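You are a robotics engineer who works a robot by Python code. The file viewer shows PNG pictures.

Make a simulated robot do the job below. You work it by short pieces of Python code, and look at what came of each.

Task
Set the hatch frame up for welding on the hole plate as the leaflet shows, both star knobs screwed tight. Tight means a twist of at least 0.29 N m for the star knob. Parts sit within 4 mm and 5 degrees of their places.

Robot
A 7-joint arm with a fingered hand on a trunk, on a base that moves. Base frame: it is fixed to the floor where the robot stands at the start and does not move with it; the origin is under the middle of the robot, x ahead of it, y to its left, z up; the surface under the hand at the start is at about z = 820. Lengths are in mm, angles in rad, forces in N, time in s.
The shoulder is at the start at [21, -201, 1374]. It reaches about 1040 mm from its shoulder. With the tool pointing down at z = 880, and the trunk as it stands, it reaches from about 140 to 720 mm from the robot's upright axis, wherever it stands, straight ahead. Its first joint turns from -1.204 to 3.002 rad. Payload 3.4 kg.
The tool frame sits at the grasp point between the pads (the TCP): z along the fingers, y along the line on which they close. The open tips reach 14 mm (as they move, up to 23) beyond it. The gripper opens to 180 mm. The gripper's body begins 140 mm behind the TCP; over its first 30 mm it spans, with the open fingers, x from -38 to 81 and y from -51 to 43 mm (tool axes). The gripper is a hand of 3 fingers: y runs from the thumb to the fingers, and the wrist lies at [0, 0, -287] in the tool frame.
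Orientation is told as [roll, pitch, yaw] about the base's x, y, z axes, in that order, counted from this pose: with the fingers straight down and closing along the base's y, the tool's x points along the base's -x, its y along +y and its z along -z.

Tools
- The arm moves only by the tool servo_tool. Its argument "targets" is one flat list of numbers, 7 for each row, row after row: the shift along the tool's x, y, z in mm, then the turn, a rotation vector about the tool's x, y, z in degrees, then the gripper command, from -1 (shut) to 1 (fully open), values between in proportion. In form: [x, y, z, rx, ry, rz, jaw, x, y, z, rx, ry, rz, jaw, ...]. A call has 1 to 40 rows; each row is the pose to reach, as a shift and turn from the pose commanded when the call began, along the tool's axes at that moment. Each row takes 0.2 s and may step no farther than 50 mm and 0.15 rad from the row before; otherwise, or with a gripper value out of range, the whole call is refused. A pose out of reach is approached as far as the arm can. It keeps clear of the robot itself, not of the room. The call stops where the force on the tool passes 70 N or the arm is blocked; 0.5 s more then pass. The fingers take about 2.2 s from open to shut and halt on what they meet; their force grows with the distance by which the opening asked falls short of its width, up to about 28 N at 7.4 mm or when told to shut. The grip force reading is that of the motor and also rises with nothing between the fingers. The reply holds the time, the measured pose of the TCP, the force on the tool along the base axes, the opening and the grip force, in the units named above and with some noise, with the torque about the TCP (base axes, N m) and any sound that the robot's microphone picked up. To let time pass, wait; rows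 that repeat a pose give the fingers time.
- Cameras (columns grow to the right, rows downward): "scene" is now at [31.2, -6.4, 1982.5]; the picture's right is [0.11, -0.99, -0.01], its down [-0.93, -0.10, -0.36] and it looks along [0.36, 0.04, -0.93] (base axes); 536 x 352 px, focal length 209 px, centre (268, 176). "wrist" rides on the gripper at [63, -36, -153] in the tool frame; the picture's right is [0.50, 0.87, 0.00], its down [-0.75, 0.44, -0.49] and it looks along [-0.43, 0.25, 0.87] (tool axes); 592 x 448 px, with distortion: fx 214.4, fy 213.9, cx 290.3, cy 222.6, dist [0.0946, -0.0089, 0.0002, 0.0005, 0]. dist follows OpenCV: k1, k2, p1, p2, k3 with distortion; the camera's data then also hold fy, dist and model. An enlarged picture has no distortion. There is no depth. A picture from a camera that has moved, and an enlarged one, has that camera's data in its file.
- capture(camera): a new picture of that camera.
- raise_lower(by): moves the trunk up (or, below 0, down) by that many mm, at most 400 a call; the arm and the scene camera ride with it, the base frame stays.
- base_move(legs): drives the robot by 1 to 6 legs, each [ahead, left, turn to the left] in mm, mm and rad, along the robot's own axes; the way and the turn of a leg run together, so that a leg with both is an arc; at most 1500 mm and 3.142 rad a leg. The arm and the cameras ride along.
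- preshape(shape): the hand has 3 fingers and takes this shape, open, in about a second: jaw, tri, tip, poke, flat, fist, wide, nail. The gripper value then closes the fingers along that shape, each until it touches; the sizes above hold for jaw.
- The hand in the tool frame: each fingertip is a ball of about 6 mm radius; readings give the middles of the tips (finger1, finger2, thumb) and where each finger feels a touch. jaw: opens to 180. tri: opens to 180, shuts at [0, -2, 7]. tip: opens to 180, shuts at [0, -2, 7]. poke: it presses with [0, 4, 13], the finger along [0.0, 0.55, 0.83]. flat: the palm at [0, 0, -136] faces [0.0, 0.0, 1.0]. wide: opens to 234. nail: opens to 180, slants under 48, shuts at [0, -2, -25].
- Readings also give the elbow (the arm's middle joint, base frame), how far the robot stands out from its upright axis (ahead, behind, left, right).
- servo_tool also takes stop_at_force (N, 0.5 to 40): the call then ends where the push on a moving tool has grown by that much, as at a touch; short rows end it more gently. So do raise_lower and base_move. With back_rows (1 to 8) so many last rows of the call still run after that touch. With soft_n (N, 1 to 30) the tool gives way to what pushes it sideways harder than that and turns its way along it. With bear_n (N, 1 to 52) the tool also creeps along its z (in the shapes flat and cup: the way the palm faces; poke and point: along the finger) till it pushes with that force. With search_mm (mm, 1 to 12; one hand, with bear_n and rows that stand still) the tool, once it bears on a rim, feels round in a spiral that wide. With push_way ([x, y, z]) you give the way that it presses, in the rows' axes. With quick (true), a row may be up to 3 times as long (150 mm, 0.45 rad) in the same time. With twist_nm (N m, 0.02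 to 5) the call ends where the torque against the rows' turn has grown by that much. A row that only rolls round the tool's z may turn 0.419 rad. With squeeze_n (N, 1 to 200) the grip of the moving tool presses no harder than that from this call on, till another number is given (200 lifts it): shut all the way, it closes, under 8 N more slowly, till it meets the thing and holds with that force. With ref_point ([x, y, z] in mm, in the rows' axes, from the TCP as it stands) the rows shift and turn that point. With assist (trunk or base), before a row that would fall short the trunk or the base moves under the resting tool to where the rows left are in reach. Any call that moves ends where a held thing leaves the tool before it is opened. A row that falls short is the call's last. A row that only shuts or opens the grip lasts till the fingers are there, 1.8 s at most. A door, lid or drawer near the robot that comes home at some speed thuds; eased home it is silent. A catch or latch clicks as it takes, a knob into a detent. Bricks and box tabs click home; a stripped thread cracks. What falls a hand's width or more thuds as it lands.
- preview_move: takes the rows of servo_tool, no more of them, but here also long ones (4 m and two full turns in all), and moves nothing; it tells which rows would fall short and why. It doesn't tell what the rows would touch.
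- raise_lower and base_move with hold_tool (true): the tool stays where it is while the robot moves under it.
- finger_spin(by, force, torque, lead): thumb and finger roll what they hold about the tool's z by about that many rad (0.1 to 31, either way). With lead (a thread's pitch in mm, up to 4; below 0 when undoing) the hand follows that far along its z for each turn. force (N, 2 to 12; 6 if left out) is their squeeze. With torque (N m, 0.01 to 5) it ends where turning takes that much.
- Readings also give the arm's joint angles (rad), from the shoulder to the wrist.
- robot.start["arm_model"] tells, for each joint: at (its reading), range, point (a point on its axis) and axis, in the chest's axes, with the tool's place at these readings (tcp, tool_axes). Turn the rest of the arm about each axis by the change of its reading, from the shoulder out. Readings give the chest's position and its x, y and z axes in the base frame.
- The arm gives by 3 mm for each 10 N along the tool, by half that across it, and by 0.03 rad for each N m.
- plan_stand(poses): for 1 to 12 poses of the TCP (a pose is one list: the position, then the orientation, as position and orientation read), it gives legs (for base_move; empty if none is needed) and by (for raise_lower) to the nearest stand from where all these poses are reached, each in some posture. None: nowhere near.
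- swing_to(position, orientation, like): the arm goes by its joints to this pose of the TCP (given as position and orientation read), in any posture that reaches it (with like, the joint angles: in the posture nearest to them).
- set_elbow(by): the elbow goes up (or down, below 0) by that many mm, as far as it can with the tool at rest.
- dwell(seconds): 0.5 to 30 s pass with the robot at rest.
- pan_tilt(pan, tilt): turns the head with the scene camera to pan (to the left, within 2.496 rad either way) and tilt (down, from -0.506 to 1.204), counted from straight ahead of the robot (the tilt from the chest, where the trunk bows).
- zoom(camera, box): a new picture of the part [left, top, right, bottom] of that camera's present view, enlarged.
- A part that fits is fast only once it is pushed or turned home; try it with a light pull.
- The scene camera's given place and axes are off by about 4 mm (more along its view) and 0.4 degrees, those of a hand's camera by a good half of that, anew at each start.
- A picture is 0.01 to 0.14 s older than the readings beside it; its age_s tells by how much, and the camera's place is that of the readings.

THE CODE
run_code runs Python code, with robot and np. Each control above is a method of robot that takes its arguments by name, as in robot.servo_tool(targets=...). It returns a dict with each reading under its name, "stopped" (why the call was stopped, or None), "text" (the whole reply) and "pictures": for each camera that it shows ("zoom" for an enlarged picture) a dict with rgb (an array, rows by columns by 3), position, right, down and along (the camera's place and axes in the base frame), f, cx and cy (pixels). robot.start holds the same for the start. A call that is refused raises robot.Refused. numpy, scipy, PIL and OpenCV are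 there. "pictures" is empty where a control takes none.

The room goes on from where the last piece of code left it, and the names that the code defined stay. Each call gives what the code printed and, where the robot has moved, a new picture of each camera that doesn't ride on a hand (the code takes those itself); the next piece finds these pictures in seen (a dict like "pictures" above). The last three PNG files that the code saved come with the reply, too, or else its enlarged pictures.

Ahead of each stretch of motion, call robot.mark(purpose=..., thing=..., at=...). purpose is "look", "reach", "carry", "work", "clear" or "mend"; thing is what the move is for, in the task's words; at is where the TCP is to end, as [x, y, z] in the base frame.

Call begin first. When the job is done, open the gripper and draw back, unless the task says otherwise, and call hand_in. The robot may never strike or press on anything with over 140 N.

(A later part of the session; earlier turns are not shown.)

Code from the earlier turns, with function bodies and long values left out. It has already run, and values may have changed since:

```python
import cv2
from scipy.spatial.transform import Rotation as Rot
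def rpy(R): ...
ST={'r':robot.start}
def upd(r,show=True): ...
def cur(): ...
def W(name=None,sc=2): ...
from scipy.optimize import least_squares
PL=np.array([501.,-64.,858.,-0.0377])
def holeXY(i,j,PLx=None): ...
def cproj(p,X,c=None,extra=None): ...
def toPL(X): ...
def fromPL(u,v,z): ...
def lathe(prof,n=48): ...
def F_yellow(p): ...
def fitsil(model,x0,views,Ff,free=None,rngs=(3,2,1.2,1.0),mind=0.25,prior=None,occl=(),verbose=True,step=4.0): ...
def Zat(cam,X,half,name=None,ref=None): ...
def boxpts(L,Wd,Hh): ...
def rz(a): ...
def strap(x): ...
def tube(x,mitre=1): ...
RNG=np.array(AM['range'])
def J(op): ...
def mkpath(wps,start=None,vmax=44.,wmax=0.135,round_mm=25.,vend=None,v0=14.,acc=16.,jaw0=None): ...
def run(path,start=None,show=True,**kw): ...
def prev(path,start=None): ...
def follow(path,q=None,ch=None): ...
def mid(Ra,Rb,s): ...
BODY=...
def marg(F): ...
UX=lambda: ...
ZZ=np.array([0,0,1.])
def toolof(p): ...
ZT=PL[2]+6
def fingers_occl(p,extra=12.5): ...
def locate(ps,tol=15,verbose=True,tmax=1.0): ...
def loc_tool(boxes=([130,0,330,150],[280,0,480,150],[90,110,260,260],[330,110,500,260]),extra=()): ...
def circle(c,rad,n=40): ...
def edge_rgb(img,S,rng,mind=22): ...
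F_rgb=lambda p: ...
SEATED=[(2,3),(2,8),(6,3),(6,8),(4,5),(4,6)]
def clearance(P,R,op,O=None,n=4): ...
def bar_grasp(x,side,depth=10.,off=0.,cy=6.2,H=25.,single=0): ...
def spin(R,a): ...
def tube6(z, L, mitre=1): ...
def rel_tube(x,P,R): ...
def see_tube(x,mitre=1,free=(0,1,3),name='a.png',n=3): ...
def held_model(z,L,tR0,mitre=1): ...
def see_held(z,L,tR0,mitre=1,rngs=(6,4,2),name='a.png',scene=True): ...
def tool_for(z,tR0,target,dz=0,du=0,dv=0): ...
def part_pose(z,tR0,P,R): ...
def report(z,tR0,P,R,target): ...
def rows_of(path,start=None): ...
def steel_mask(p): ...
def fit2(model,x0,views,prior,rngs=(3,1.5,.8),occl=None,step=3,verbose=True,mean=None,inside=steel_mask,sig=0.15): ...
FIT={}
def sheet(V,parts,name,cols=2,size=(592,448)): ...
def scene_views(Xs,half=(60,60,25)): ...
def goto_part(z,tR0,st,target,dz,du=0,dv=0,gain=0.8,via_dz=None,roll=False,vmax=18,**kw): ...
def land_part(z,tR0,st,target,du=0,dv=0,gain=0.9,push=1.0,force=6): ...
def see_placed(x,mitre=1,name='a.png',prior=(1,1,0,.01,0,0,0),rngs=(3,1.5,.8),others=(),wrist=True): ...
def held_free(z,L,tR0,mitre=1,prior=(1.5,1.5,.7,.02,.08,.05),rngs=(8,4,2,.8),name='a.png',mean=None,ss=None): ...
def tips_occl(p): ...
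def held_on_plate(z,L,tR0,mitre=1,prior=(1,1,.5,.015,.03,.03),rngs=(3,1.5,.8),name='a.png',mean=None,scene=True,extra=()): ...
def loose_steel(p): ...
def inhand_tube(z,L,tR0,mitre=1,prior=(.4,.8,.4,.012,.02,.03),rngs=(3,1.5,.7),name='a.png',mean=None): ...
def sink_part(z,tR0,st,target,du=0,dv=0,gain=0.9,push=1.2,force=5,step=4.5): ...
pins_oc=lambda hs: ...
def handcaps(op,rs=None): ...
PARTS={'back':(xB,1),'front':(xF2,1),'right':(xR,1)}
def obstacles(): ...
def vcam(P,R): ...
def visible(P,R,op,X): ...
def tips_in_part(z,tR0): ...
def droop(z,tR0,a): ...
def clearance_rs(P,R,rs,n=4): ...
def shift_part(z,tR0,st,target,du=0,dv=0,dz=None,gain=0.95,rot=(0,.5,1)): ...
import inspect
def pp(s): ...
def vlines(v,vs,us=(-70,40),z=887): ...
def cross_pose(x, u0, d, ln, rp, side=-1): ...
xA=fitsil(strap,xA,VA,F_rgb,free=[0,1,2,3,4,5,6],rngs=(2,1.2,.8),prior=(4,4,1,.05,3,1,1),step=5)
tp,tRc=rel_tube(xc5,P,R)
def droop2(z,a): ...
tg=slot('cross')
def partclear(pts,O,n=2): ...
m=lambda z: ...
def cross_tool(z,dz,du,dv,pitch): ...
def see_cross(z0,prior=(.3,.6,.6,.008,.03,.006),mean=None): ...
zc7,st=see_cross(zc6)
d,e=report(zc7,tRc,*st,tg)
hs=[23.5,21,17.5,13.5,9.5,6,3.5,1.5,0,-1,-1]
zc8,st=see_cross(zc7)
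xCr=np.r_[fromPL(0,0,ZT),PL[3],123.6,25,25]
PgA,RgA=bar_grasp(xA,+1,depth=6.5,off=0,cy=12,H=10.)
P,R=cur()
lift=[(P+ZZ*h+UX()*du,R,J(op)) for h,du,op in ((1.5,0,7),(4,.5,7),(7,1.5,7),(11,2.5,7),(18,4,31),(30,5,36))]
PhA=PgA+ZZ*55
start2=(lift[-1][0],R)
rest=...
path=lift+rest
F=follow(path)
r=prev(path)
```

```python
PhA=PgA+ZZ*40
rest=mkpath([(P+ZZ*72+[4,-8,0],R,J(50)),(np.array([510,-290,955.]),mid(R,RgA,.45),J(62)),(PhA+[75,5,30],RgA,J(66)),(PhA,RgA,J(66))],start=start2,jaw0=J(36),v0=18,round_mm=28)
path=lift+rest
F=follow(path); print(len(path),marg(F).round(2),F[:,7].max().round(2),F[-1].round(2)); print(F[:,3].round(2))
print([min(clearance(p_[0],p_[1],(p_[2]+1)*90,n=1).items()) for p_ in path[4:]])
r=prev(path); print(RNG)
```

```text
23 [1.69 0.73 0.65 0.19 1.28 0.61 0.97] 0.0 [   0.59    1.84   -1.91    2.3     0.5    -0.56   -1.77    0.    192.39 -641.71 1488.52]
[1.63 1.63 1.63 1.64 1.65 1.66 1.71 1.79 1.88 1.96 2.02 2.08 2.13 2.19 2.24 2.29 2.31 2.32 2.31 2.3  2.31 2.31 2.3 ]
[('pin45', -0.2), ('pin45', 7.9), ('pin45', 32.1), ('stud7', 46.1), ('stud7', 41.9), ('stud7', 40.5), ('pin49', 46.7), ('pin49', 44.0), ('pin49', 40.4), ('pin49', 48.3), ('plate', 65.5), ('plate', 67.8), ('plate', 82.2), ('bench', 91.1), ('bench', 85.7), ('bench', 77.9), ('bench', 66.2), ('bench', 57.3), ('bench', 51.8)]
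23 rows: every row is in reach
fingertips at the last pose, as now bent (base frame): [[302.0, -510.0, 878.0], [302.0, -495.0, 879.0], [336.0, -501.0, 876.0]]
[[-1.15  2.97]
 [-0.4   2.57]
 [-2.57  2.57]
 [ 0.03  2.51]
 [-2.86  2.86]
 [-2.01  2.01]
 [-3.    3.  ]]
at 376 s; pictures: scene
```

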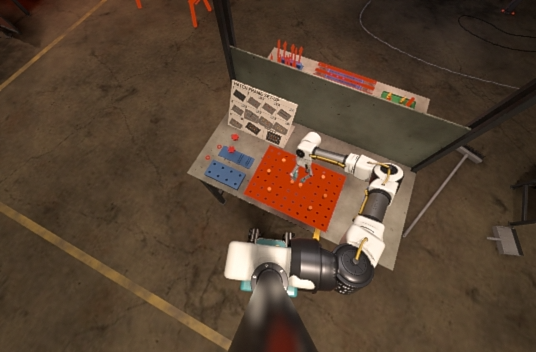

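```python
first=lift+rest[:2]
print(np.round(first[-1][0],1))
run(first)
xq=see_placed(xCr,0,'a.png',prior=(.5,1,2,.02,0,0,0),rngs=(2,1,.7),others=[lathe([(14,0),(14,42)])+fromPL(0,-25,862)])
```

```text
[534.7 -76.  957. ]
t 378.4 stop None pos [533.6, -76.4, 954.1] ori [0.007, 0.304, 0.04] F [-0.4, -0.7, 0.5] M [-0.01, -0.01, 0.04] open 50.3 gf 0.1
    fingertips: [[26.8, 16.4, 6.6], [-27.4, 16.1, 6.7], [0.0, -32.2, 8.5]] | joint angles: [1.347, 0.707, -1.759, 1.806, 1.625, -1.344, -0.23] | joints allow a turn about the tool's z of: [3.142, -2.618] | stops so far: 1
located by 15 holes: shift [ 0.12 -1.56  0.15] turn [ 0.3 -1.8  1.3] mrad; rms 0.1
fit2 [499.123, -55.873, 863.061, -0.019, 123.6, 25.0, 25.0] sd [0.5, 0.063, 0.231, 0.001, 0.0, 0.0, 0.0] n [16, 28, 21, 12, 11] med 0.02
on plate: u,v [-0.01  0.31] yaw 0.0112
at 378 s; pictures: scene, a.png
```

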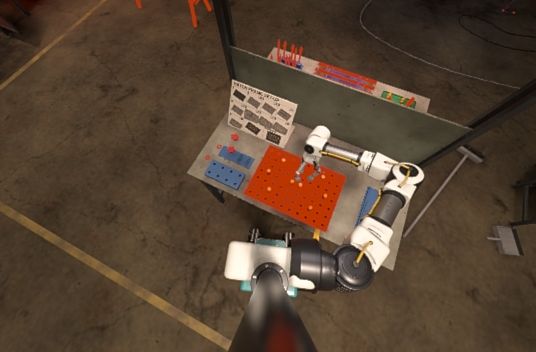

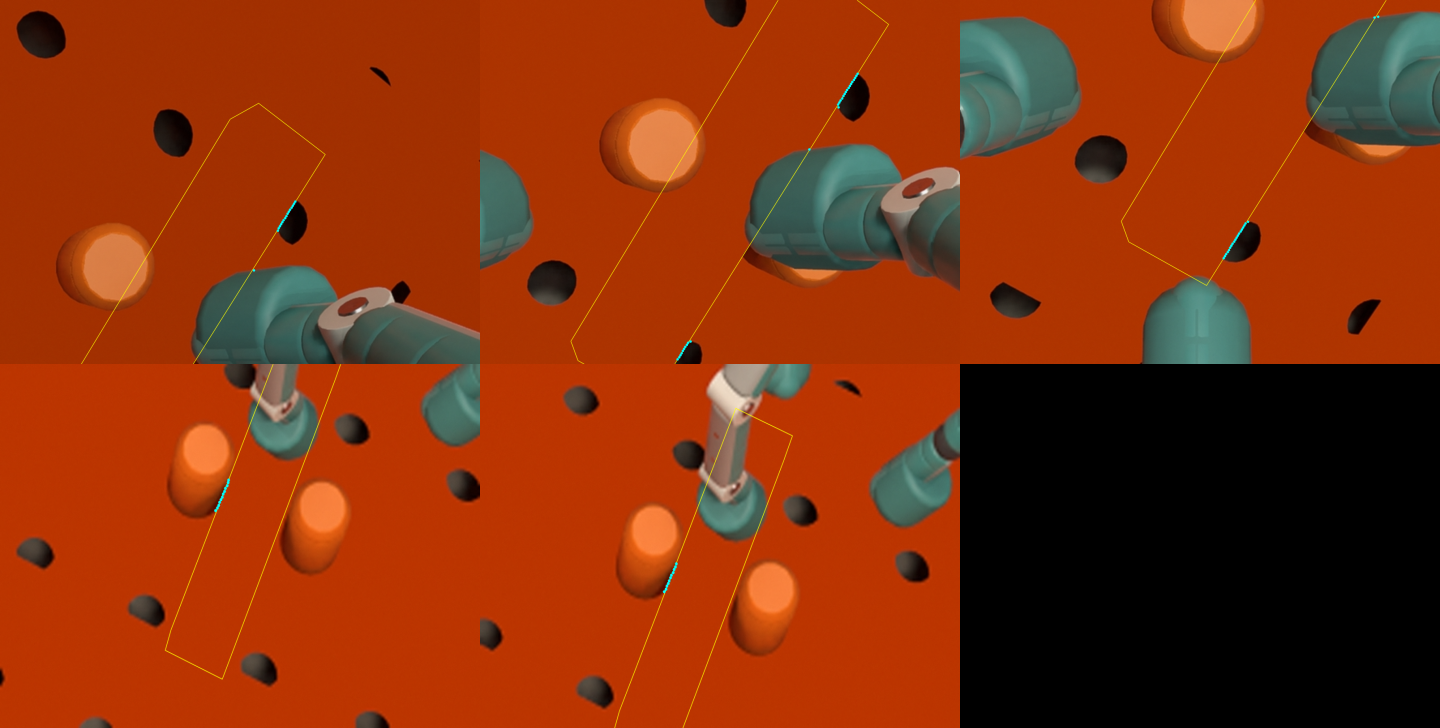

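```python
P,R=cur()
path=mkpath([(np.array([510,-290,955.]),mid(R,RgA,.42),J(62)),(PhA+[75,5,30],RgA,J(66)),(PhA,RgA,J(66))],v0=16,round_mm=28)
F=follow(path); print(len(path),marg(F).round(2))
robot.mark(purpose='reach',thing='strap',at=[float(v) for v in PgA])
run(path+[path[-1]],squeeze_n=28)
def see_strap(x,free=(0,1,3),name='a.png',ss=(-1,0,1),prior=(4,4,1.5,.05,1,.5,.5),rngs=(5,3,2)):
    ex=rz(x[3])[:,0]; V=[]
    for s in ss:
        try: V.append(Zat('wrist',x[:3]+ex*s*66+[0,0,8],[42,42,10]))
        except Exception as e: print('no view',s)
    oc=fingers_occl(V[0])
    x=fitsil(strap,x,V,F_yellow,free=[f for f in free if f in(0,1,3)],rngs=rngs,step=7,occl=oc,verbose=False)
    x=fitsil(strap,x,V,F_rgb,free=list(free),rngs=(1.5,1,.7),prior=prior,step=5,occl=oc)
    FIT['obs']=[]; sheet(V,strap(x),name)
    P,R=toolof(V[0]); print('tips along, across, up',((np.array(ST['r']['fingertips'])@R.T+P-x[:3])@rz(x[3])).round(1).tolist())
    return V,x
V,xA1=see_strap(xA,free=(0,1,2,3,4,5,6)); p=W('b.png')
```

```text
16 [1.63 0.72 0.64 0.19 1.27 0.65 0.97]
t 382.9 stop None pos [306.5, -501.1, 886.3] ori [-0.001, 0.0, 1.542] F [0.5, -0.1, 0.8] M [0.02, -0.02, -0.02] open 65.3 gf 0.1
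    fingertips: [[33.6, 19.2, 7.4], [-34.0, 20.1, 7.5], [-0.1, -38.8, 7.0]] | joint angles: [0.977, 1.888, -2.197, 2.351, 0.599, -0.691, -1.925] | joints allow a turn about the tool's z of: [5.236, -3.491] | stops so far: 1
fit [319.283, -499.698, 833.527, -1.601, 174.826, 29.648, 9.821] n [163, 177, 161] med 0.03
tips along, across, up [[34.2, -31.5, 46.2], [-33.4, -32.5, 46.0], [0.3, 26.4, 46.5]]
at 383 s; pictures: scene, a.png, b.png
```

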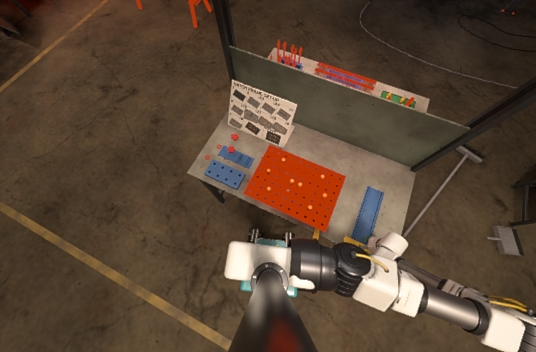

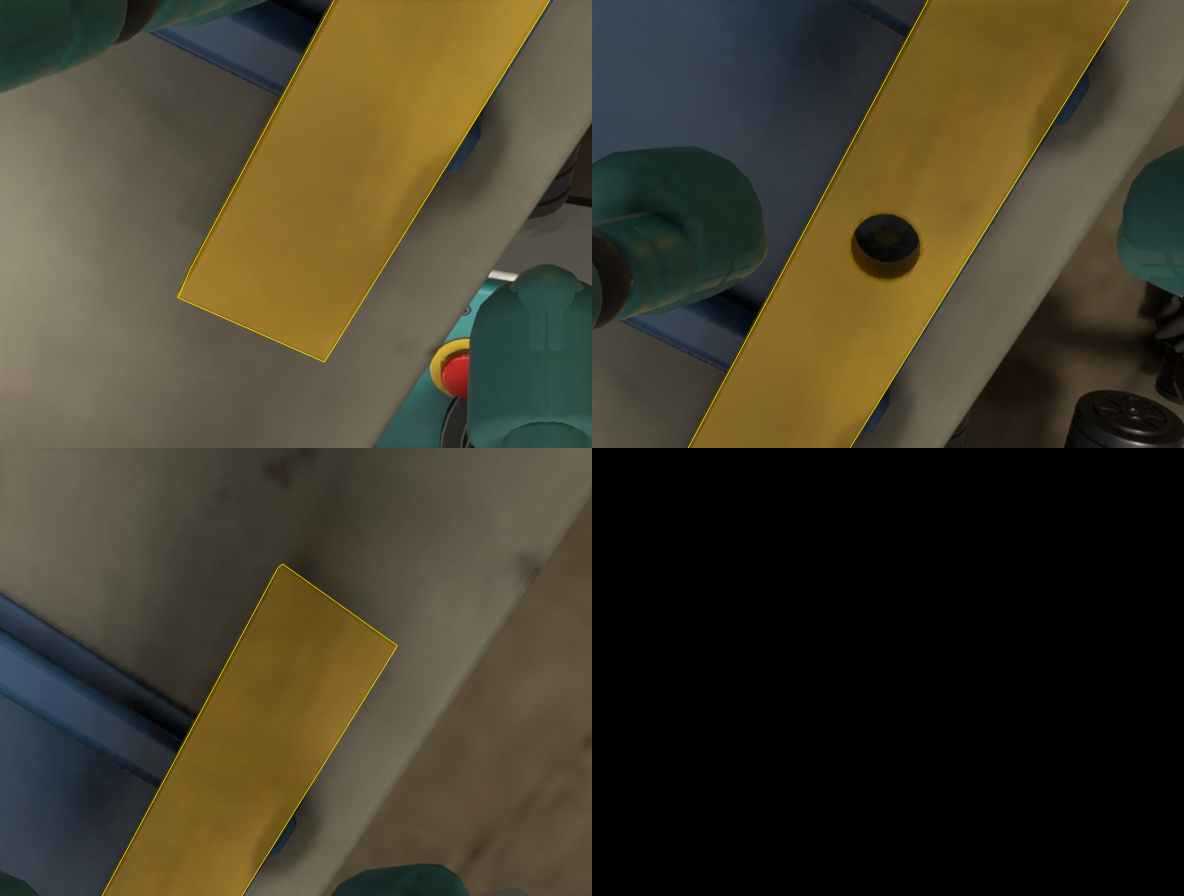

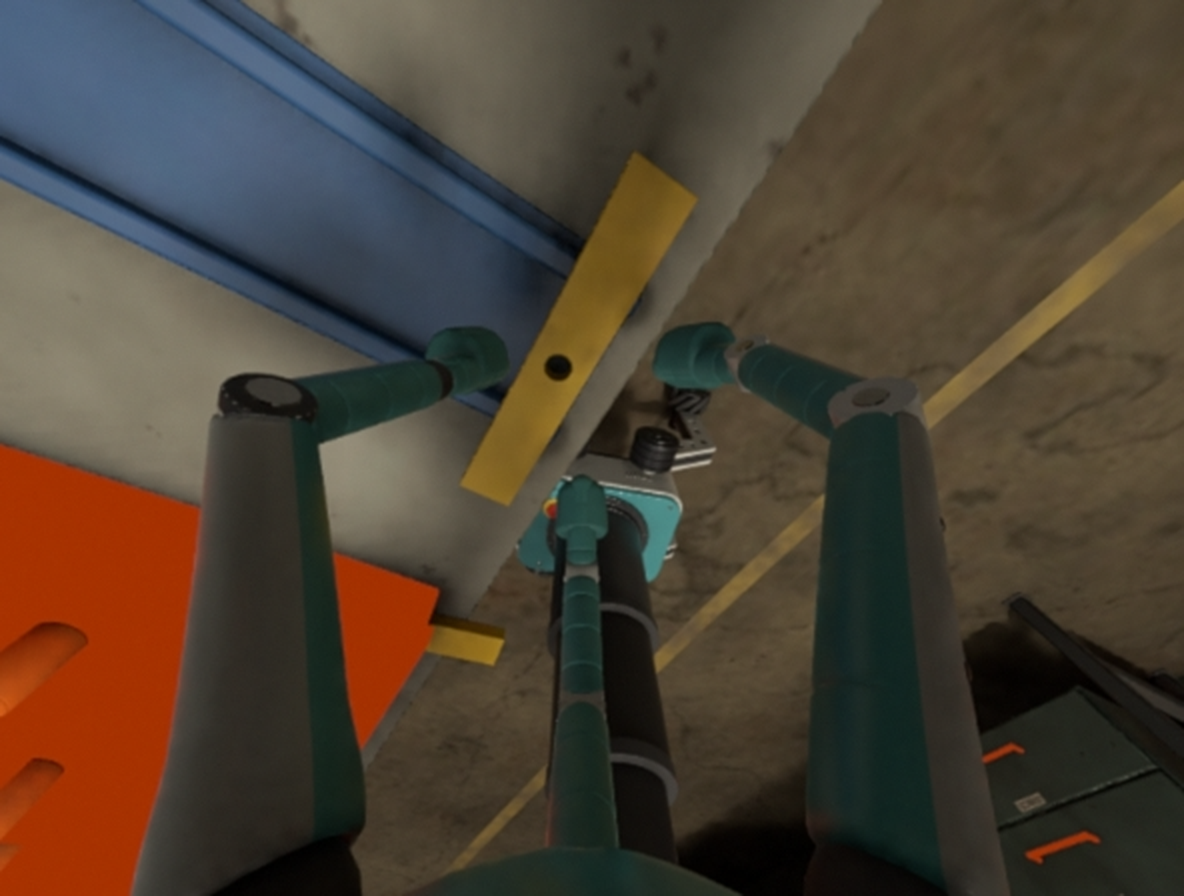

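```python
xA1[2]=833.8; xA1[4:]=[175,30,10]
PgA,RgA=bar_grasp(xA1,+1,depth=6.8,off=0,cy=11.5,H=10.)
path=mkpath([(PgA,RgA,J(62))],vmax=20,v0=8,vend=4)
run(path+[path[-1]],stop_at_force=6)
V,xA2=see_strap(xA1,free=(0,1,2,3))
```

```text
t 385.4 stop None pos [312.4, -500.1, 845.8] ori [0.001, -0.002, 1.542] F [-0.4, 0.3, -0.5] M [0.0, 0.0, 0.02] open 62.6 gf 0.0
    fingertips: [[33.1, 19.4, 7.1], [-33.3, 18.6, 7.2], [0.7, -37.5, 7.1]] | joint angles: [0.857, 1.751, -2.185, 2.231, 0.454, -0.595, -1.731] | joints allow a turn about the tool's z of: [4.887, -1.396] | stops so far: 1
fit [319.082, -500.832, 829.318, -1.601, 175.0, 30.0, 10.0] n [143, 207, 165] med 0.03
tips along, across, up [[31.2, -27.4, 9.7], [-35.2, -26.7, 9.6], [-1.3, 29.4, 9.7]]
at 385 s; pictures: scene, a.png
```

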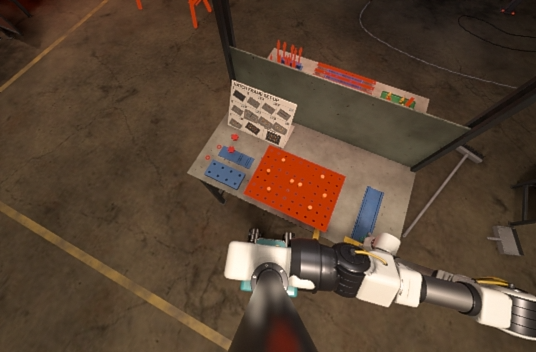

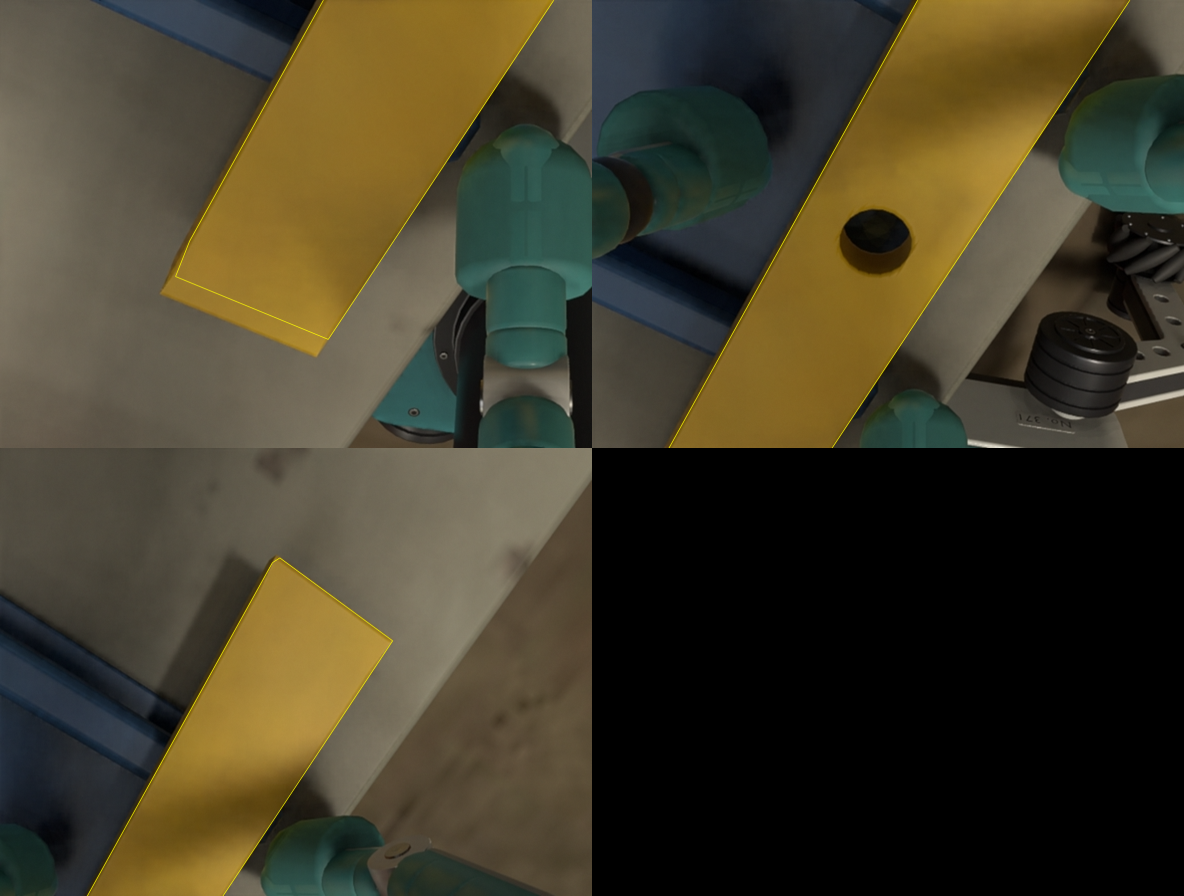

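```python
V,xA2=see_strap(xA1,free=(0,1,3),rngs=(6,4,2))
xA2=fitsil(strap,xA2,V,F_yellow,free=[0,1,2,3],rngs=(3,2,1.5),step=5,occl=fingers_occl(V[0]))
xA2=fitsil(strap,xA2,V,F_rgb,free=[0,1,2,3,5],rngs=(1.2,.8),prior=(4,4,1.5,.05,1,.3,.5),step=5,occl=fingers_occl(V[0]))
sheet(V,strap(xA2),'a.png'); P,R=toolof(V[0]); print(((np.array(ST['r']['fingertips'])@R.T+P-xA2[:3])@rz(xA2[3])).round(1).tolist(), ((P-xA2[:3])@rz(xA2[3])).round(1))
```

```text
fit [320.324, -500.167, 833.8, -1.601, 175.0, 30.0, 10.0] n [183, 131, 97] med 0.05
tips along, across, up [[31.9, -28.6, 5.2], [-34.5, -27.9, 5.2], [-0.6, 28.2, 5.2]]
fit [320.287, -500.274, 834.164, -1.601, 175.0, 30.0, 10.0] n [184, 205, 166] med 0.08
fit [319.946, -500.161, 833.967, -1.601, 175.0, 29.104, 10.0] n [183, 208, 165] med 0.03
[[31.9, -28.2, 5.0], [-34.5, -27.6, 5.0], [-0.6, 28.6, 5.1]] [-1.2 -8.9 12.2]
at 385 s; pictures: a.png
```

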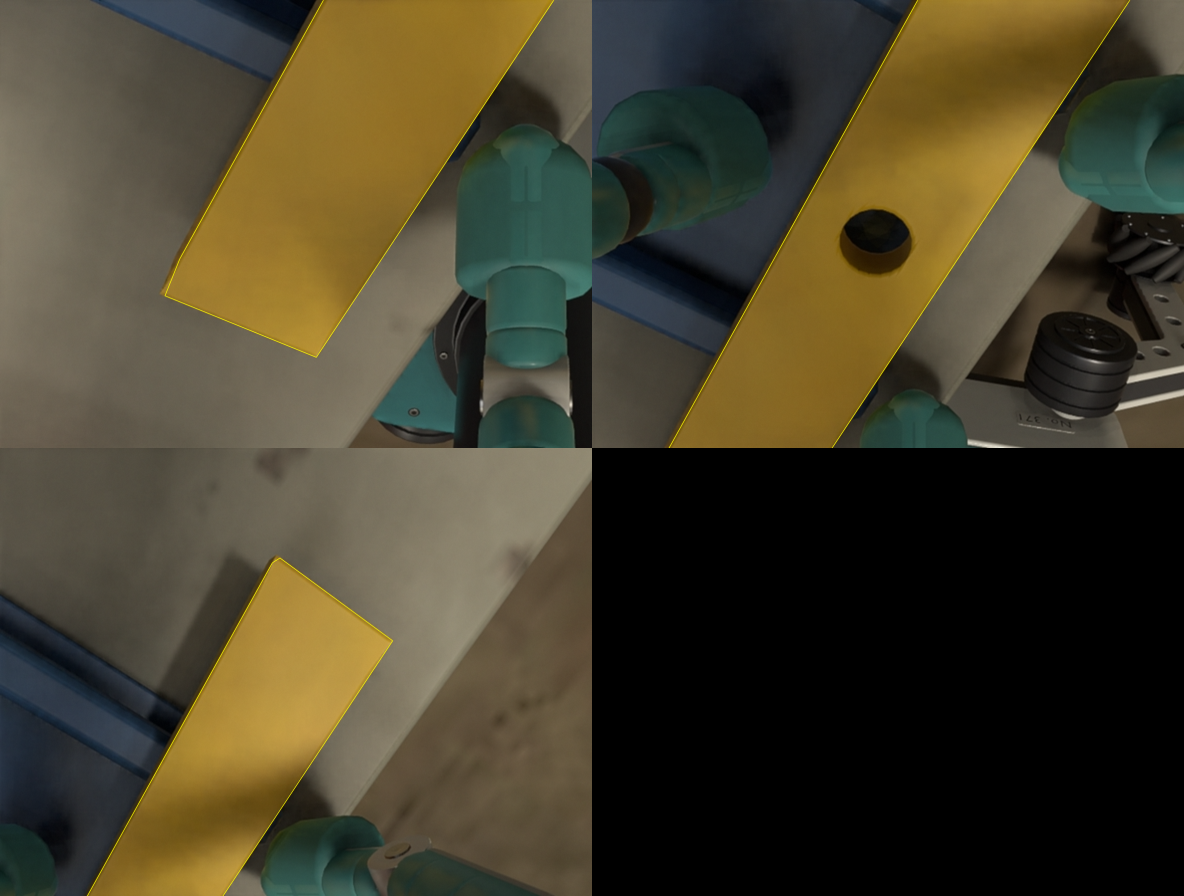

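```python
P,R=cur(); exA,eyA=rz(xA2[3])[:,0],rz(xA2[3])[:,1]
P1=toolof(V[0])[0]; D=exA*1.0-eyA*1.8-ZZ*1.8
run([(P+D,R,J(52)),(P+D,R,-1),(P+D,R,-1),(P+D,R,-1)],squeeze_n=28)
def strap_views(c,Rw):
    V=[]
    for s,hf in ((-66,42),(0,42),(66,42)):
        try: V.append(Zat('wrist',c+Rw[:,0]*s+Rw[:,2]*8,[hf,hf,10]))
        except Exception as e: print('no view',s)
    return V
V=strap_views(xA2[:3],rz(xA2[3])); FIT['obs']=[]; sheet(V,strap(xA2),'a.png')
```

```text
t 388.0 stop None pos [309.6, -498.8, 842.8] ori [-0.001, 0.0, 1.542] F [0.3, -0.8, 0.4] M [-0.01, 0.0, 0.0] open 33.5 gf 28.1
    mean force: [-0.68, -0.12, 0.05] | fingertips: [[3.1, 7.3, 3.8], [-4.9, 6.9, 3.6], [0.5, -28.8, 6.1]] | touch: [[2.0, 5.3, 3.8], [-3.2, 4.7, 4.5], [-0.5, -27.0, 5.2]] | joint angles: [0.857, 1.745, -2.194, 2.225, 0.442, -0.59, -1.719] | joints allow a turn about the tool's z of: [4.887, -1.396] | stops so far: 1
at 388 s; pictures: scene, a.png
```

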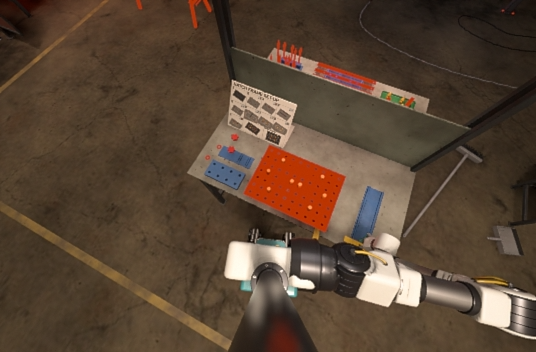

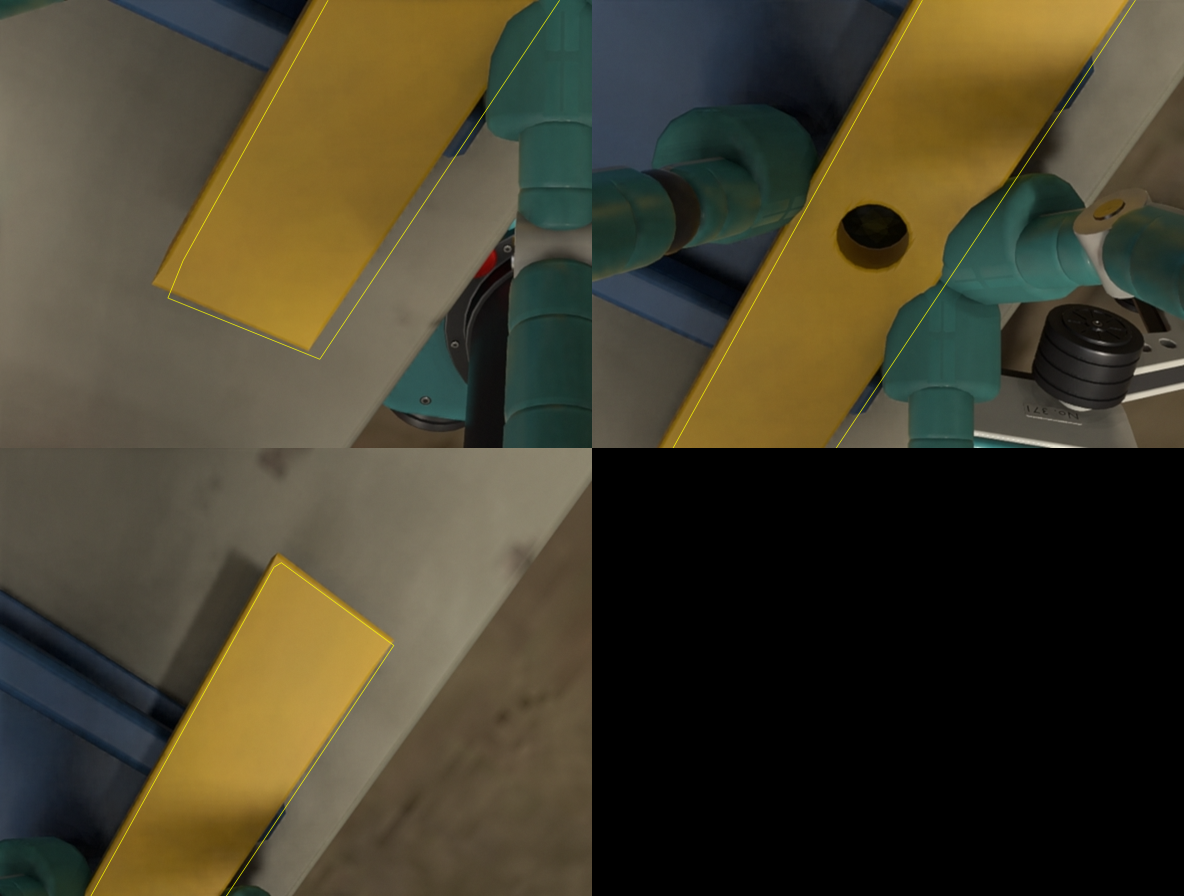

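```python
def yellow_mask(p):
    im=cv2.GaussianBlur(p['rgb'].astype(np.float32),(0,0),1.0); r=im[...,0]+1
    return (im[...,1]/r>0.52)&(im[...,1]/r<0.92)&(im[...,2]/r<0.42)&(r>35)
def strap_pts(ch=0.6):
    return np.concatenate([boxpts(175,30,10-2*ch)+[0,0,ch],boxpts(175-2*ch,30-2*ch,10)])
SP=strap_pts()
def hs_model(z,tR0): return SP@(Rot.from_rotvec(z[3:6]).as_matrix()@tR0).T+z[:3]
P,R=toolof(V[0]); tpA,tRA=rel_tube(xA2,P,R); zA=np.r_[tpA,0,0,0]
m=lambda z:[hs_model(z,tRA)@R.T+P]
zA1=fit2(m,zA,V,(2,2,1.5,.05,.03,.04),(4,2.5,1.2,.7),occl={'wrist':tips_occl(V[0])},inside=yellow_mask)
sheet(V,m(zA1),'a.png'); print(tips_in_part(zA1,tRA))
tgA=np.r_[holeXY(4,7)[:2],887.,PL[3]+np.pi]
Pt,Rt=tool_for(zA1,tRA,tgA,35); print(Pt,rpy(Rt))
```

```text
fit2 [0.845, -11.024, 10.331, -0.035, -0.019, 0.016] sd [0.105, 0.071, 0.334, 0.015, 0.005, 0.001] n [222, 191, 211] med 0.05
[[2.5, -18.5, 5.9], [-5.5, -18.3, 6.0], [-0.8, 17.6, 4.8]]
[ 498.01 -119.79  931.93] [-0.03  0.02 -0.01]
at 388 s; pictures: a.png
```

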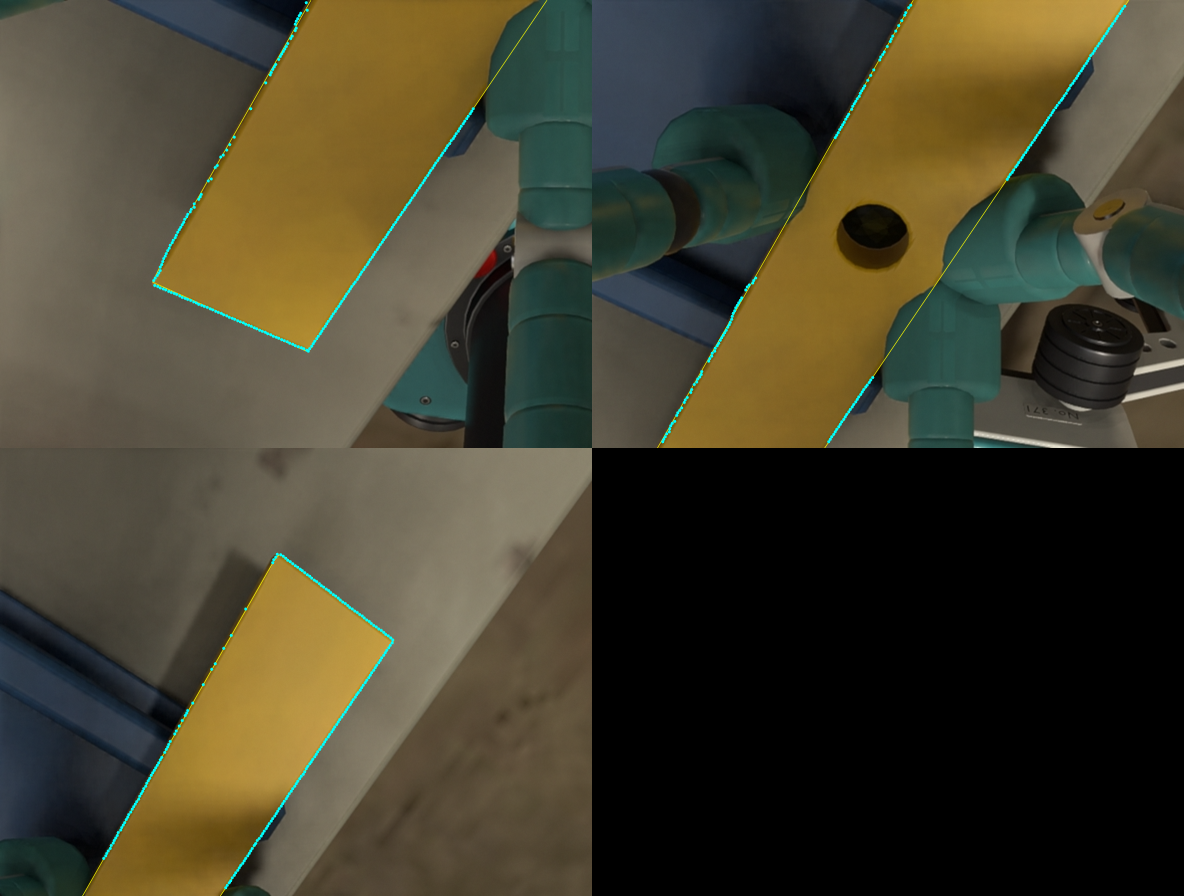

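```python
zA1_=zA1.copy(); zA1_[3:5]*=0.4
Pt,Rt=tool_for(zA1_,tRA,tgA,37)
P,R=cur()
path=mkpath([(P+[3,0,16],R,None),(np.array([365,-492,895.]),mid(R,Rt,.05),None),(np.array([465,-420,940.]),mid(R,Rt,.3),None),(np.array([505,-270,950.]),mid(R,Rt,.75),None),(Pt+[0,-25,12],Rt,None),(Pt,Rt,None)],vmax=38,wmax=0.12,round_mm=22,v0=6,acc=10,vend=5)
F=follow(path); print(len(path),marg(F).round(2))
O=obstacles()
cl=[partclear((boxpts(175,30,10)@(Rot.from_rotvec(zA1_[3:6]).as_matrix()@tRA).T+zA1_[:3])@p_[1].T+p_[0],O,1)[0] for p_ in path]; print(cl)
assert marg(F).min()>0.12 and min(c[0] for c in cl)>6
robot.mark(purpose='carry',thing='strap',at=[float(v) for v in Pt-ZZ*37])
run(path+[path[-1]])
def see_held_strap(z0,tR0,tgt,prior=(1.5,1.5,1.2,.04,.03,.03),rngs=(4,2.5,1.2,.7),scene=True,name='a.png'):
    st,ws=loc_tool(); P,R=st; c,Rw=part_pose(z0,tR0,P,R); V=strap_views(c,Rw)
    for v in V: v['ex']=ws[0].get('ex',np.zeros(6))
    oc={'wrist':tips_occl(V[0]),'scene':fingers_occl(V[0])+[BODY@R.T+P]}
    if scene: V+=scene_views([c+Rw[:,0]*s+[0,0,5] for s in (-55,55)],half=(45,45,10))
    m=lambda z:[hs_model(z,tR0)@R.T+P]
    z=fit2(m,z0,V,prior,rngs,occl=oc,inside=yellow_mask); report(z,tR0,P,R,tgt)
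    sheet(V,m(z),name,cols=3 if len(V)!=4 else 2,size=(592,448)); return z,st,V
zA2,st,V=see_held_strap(zA1_,tRA,tgA)
```

```text
20 [1.84 0.78 0.47 0.21 1.79 0.51 1.16]
[(20.9, 'bench'), (35.0, 'bench'), (51.5, 'bench'), (68.6, 'bench'), (81.3, 'bench'), (74.4, 'plate'), (73.6, 'plate'), (71.0, 'plate'), (70.9, 'plate'), (72.3, 'plate'), (68.7, 'pin49'), (59.7, 'pin49'), (47.9, 'pin49'), (37.1, 'pin49'), (35.9, 'pin49'), (35.0, 'pin28'), (27.6, 'stud7'), (18.3, 'stud7'), (13.7, 'stud7'), (10.2, 'stud7')]
t 393.5 stop None pos [498.2, -120.9, 932.2] ori [-0.016, 0.014, -0.012] F [0.1, 0.9, -3.2] M [0.07, -0.01, 0.0] open 33.4 gf 28.0
    fingertips: [[3.1, 5.1, 3.5], [-4.9, 3.8, 4.0], [0.7, -31.6, 5.8]] | touch: [[1.8, 0.4, 4.7], [-3.7, 1.2, 4.2], [0.1, -30.0, 5.7]] | joint angles: [1.058, 0.892, -1.616, 2.183, 1.058, -1.424, 0.089] | joints allow a turn about the tool's z of: [3.316, -3.142] | stops so far: 1
located by 11 holes: shift [ 1.66 -0.81  0.53] turn [1.8 0.5 1. ] mrad; rms 0.43
fit2 [0.587, -14.18, 10.245, -0.07, -0.017, 0.02] sd [0.084, 0.044, 0.165, 0.008, 0.002, 0.001] n [256, 211, 256, 2, 112] med 0.04
part - place: u,v,z [ 0.33 -4.49 35.76] roll,pitch,yaw [-0.0515, 0.0019, -0.0078]
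at 393 s; pictures: scene, a.png
```

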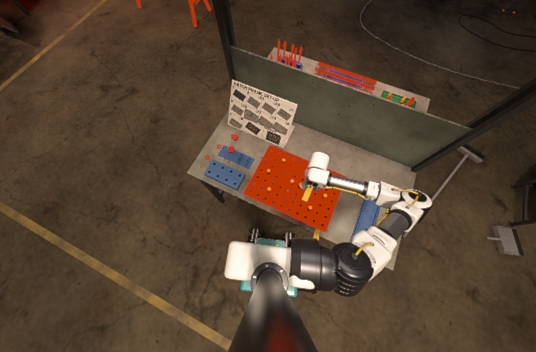

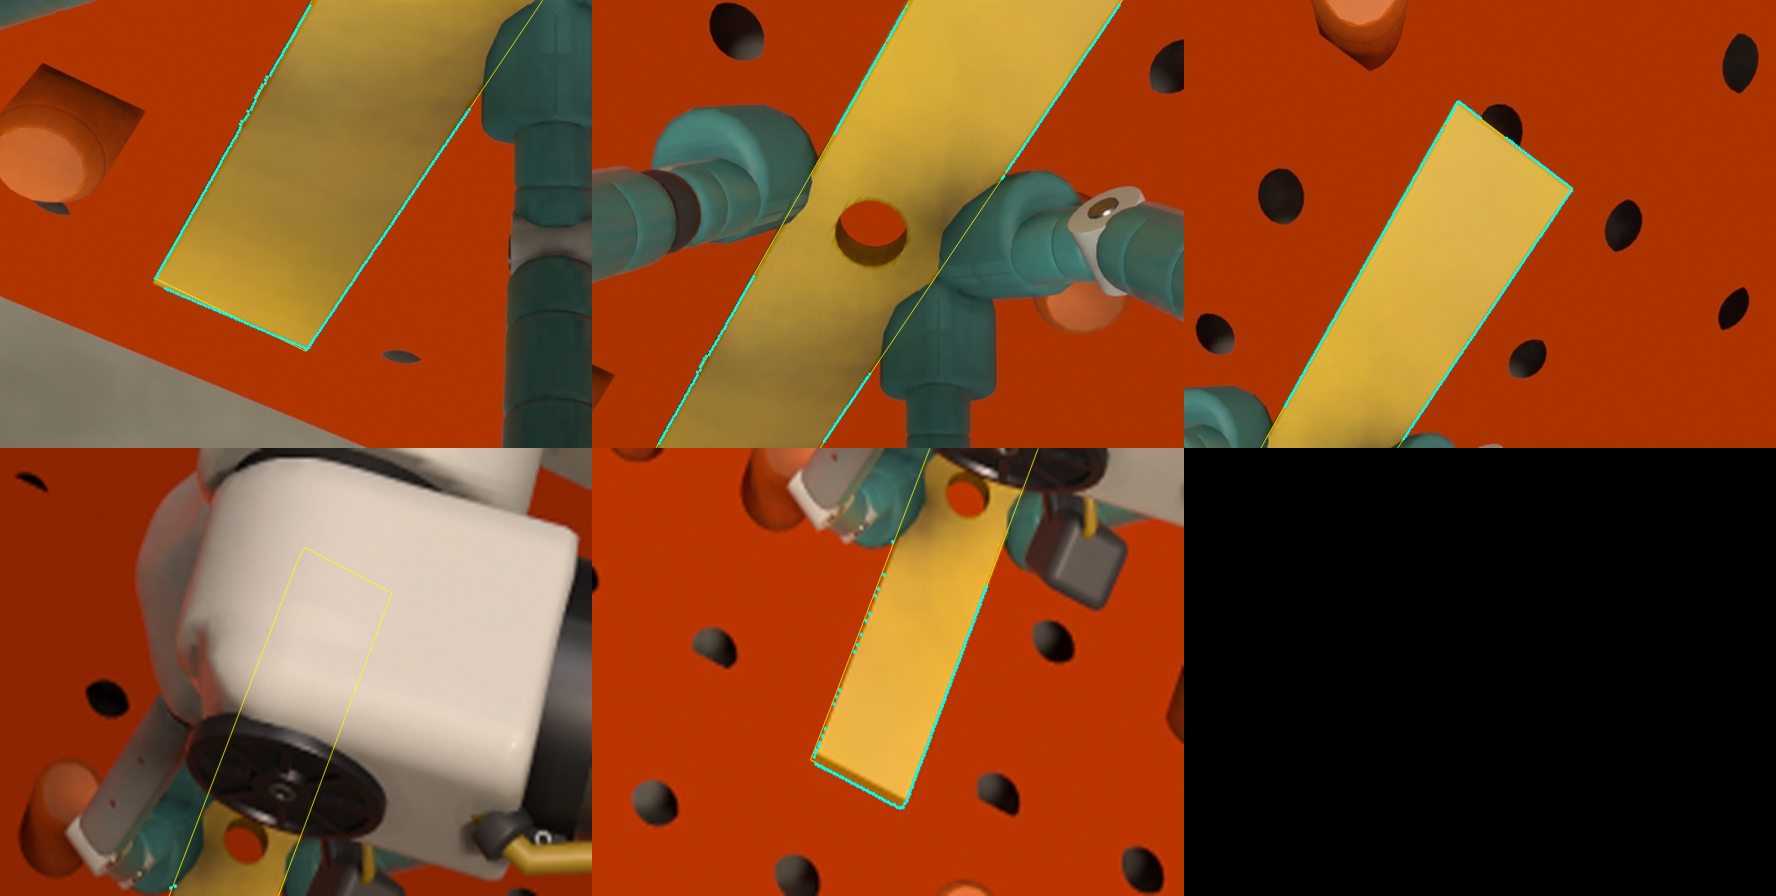

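```python
src=inspect.getsource(locate)
src=src.replace("keep.append((not bad)","keep.append((not hidden(p,X)) and (not bad)")
EXTRA_OCC=[]
def static_occl():
    o=[tube(x,m)[0] for x,m in PARTS.values()]+[lathe([(12,0),(12,40)],16)+np.r_[holeXY(*h)[:2],862] for h in SEATED]+[lathe([(6,0),(6,54)],16)+np.r_[holeXY(*h)[:2],862] for h in((4,4),(4,7))]
    return o+EXTRA_OCC
def hidden(p,X):
    rim=cproj(p,circle(np.r_[X[:2],862],8.3,16))
    for Pp in static_occl():
        if ((Pp-p['position'])@p['along']).min()<20: continue
        h=cv2.convexHull(cproj(p,Pp).astype(np.float32))
        if max(cv2.pointPolygonTest(h,(float(a),float(b)),False) for a,b in rim)>0: return True
    return False
exec(src)
def hole_fit(V,c,Rw,rad=6.5,free_rad=True,fix_z=True):
    """centre of the strap's hole (bottom rim), from the see-through outline in the views"""
    a=np.linspace(0,2*np.pi,90,endpoint=False); ring=np.stack([np.cos(a),np.sin(a),0*a],1)@Rw.T
    x=np.r_[c,rad]
    for rg in (1.5,.8,.5):
        obs=[]
        for p in V:
            I=p['rgb'].astype(float); ppm=p['f']/((c-p['position'])@p['along'])
            for hz in (0.3,9.7):
                uv=cproj(p,x[:3]+Rw[:,2]*hz+ring*x[3]); oth=cproj(p,x[:3]+Rw[:,2]*(10-hz)+ring*x[3]).astype(np.float32)
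                t=np.roll(uv,-1,0)-np.roll(uv,1,0); n=np.stack([t[:,1],-t[:,0]],1); n/=np.linalg.norm(n,axis=1)[:,None]; n*=np.sign(((uv-uv.mean(0))*n).sum(1))[:,None]
                ins=np.array([cv2.pointPolygonTest(cv2.convexHull(oth),(float(u),float(v)),True)>0.7*ppm for u,v in uv])
                S=np.c_[np.zeros((90,4)),n,uv]; off,ok=edge_rgb(I,S,max(2.5,round(rg*ppm)),20); ok&=ins
                obs.append((p,hz,np.nonzero(ok)[0],(uv+n*off[:,None])[ok],n[ok],ppm))
        def res(y):
            return np.concatenate([((cproj(p,y[:3]+Rw[:,2]*hz+ring[i]*y[3])-T)*n).sum(1)/ppm/.15/np.sqrt(1+len(i)/8) for p,hz,i,T,n,ppm in obs]+[[(y[2]-c[2])/(0.4 if fix_z else 3),(y[3]-rad)/(.5 if free_rad else .02)]])
        s=least_squares(res,x,loss='soft_l1'); x=s.x
    FIT['obs']=[(p,None,T,ppm) for p,hz,i,T,n,ppm in obs]
    return x,[len(o[2]) for o in obs]
st,ws=loc_tool(); P,R=st; c,Rw=part_pose(zA2,tRA,P,R); EXTRA_OCC[:]=[hs_model(zA2,tRA)@R.T+P]
st,ws=loc_tool(); P,R=st; c,Rw=part_pose(zA2,tRA,P,R); report(zA2,tRA,P,R,tgA)
hw=Zat('wrist',c+[0,0,5],[16,16,5]); hw['ex']=ws[0]['ex']; hs_=scene_views([c+[0,0,5]],half=(18,18,5))[0]
for VV,fz in (([hw],True),([hs_],True),([hw,hs_],False)):
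    xh,n=hole_fit(VV,c,Rw,fix_z=fz); print((toPL(xh[:3])-toPL(tgA[:3])).round(2),xh[3].round(2),n)
ring=lambda c,Rw,r,h:(circle([0,0,h],r)@Rw.T+c)
sheet([hw,hs_],[ring(xh[:3],Rw,xh[3],.3),ring(xh[:3],Rw,xh[3],9.7)],'a.png',size=(800,606))
```

```text
located by 9 holes: shift [ 1.18 -0.48  0.85] turn [ 0.8 -1.5 -0.1] mrad; rms 0.05
located by 9 holes: shift [ 1.18 -0.48  0.85] turn [ 0.8 -1.5 -0.1] mrad; rms 0.05
part - place: u,v,z [ 0.19 -4.4  36.18] roll,pitch,yaw [-0.0501, 0.004, -0.0077]
[ 0.23 -4.63 36.18] 6.54 [34, 29]
[-0.03 -4.79 36.18] 6.77 [30, 32]
[ 0.31 -4.76 35.57] 6.71 [35, 24, 30, 32]
at 393 s; pictures: a.png
```

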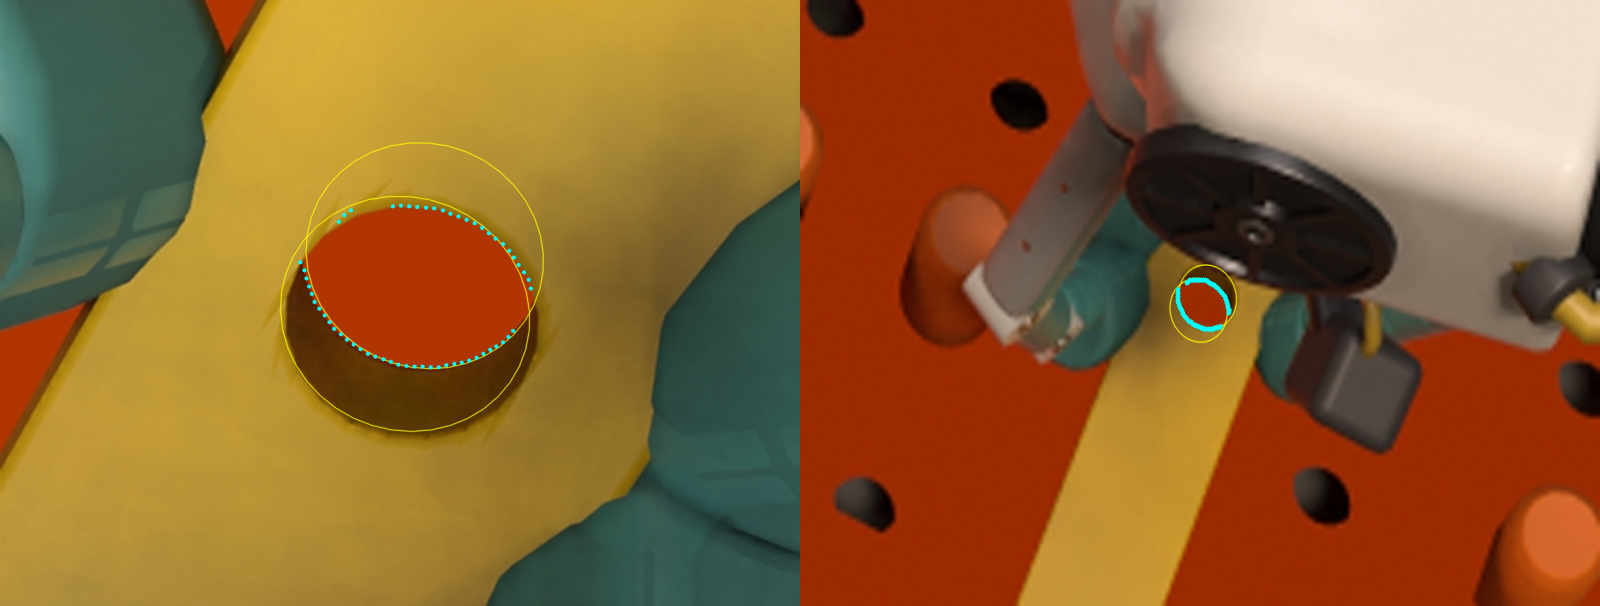

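```python
def hole_fit2(V,c,Rw,rad=6.65,zs=0.5,rs=.06,H=10.):
    a=np.linspace(0,2*np.pi,90,endpoint=False); r0=np.stack([np.cos(a),np.sin(a),0*a],1)
    x=np.r_[c,rad,0]; RR=lambda y:Rw@Rot.from_rotvec([y[4],0,0]).as_matrix()
    pts=lambda y,hz:y[:3]+(r0*y[3]+[0,0,hz])@RR(y).T
    for rg in (1.2,.7,.5):
        obs=[]
        for p in V:
            I=p['rgb'].astype(float); ppm=p['f']/((c-p['position'])@p['along'])
            for hz in (0.3,H-.3):
                uv=cproj(p,pts(x,hz)); oth=cproj(p,pts(x,H-hz)).astype(np.float32)
                t=np.roll(uv,-1,0)-np.roll(uv,1,0); n=np.stack([t[:,1],-t[:,0]],1); n/=np.linalg.norm(n,axis=1)[:,None]; n*=np.sign(((uv-uv.mean(0))*n).sum(1))[:,None]
                dd=np.array([cv2.pointPolygonTest(cv2.convexHull(oth),(float(u),float(v)),True) for u,v in uv])/ppm
                ins=(dd>0.7)|((dd<-1)&(hz>H/2))
                S=np.c_[np.zeros((90,4)),n,uv]; off,ok=edge_rgb(I,S,max(2.5,round(rg*ppm)),20); ok&=ins
                obs.append((p,hz,np.nonzero(ok)[0],(uv+n*off[:,None])[ok],n[ok],ppm))
        def res(y):
            return np.concatenate([((cproj(p,pts(y,hz)[i])-T)*n).sum(1)/ppm/(.1 if p['cam']=='wrist' else .25)/np.sqrt(1+len(i)/8) for p,hz,i,T,n,ppm in obs]+[[(y[2]-c[2])/zs,(y[3]-rad)/.3,y[4]/rs]])
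        s=least_squares(res,x,loss='soft_l1',x_scale=[1,1,1,1,.1]); x=s.x
    FIT['obs']=[(p,None,T,ppm) for p,hz,i,T,n,ppm in obs]
    return x,RR(x),[pts(x,.3),pts(x,H-.3)]
for VV in ([hw],[hs_],[hw,hs_]):
    xh,Rh_,rr=hole_fit2(VV,c,Rw); print((toPL(xh[:3])-toPL(tgA[:3])).round(2),xh[3:].round(3),Rot.from_matrix(rz(tgA[3]).T@Rh_).as_rotvec().round(3))
sheet([hw,hs_],rr,'a.png',size=(800,606))
```

```text
[ 0.19 -4.94 36.31] [6.67 0.07] [ 0.01  0.   -0.01]
[-0.   -5.08 36.18] [6.75 0.05] [ 0.    0.   -0.01]
[-0.02 -5.01 36.77] [6.67 0.07] [ 0.01  0.   -0.01]
at 393 s; pictures: a.png
```

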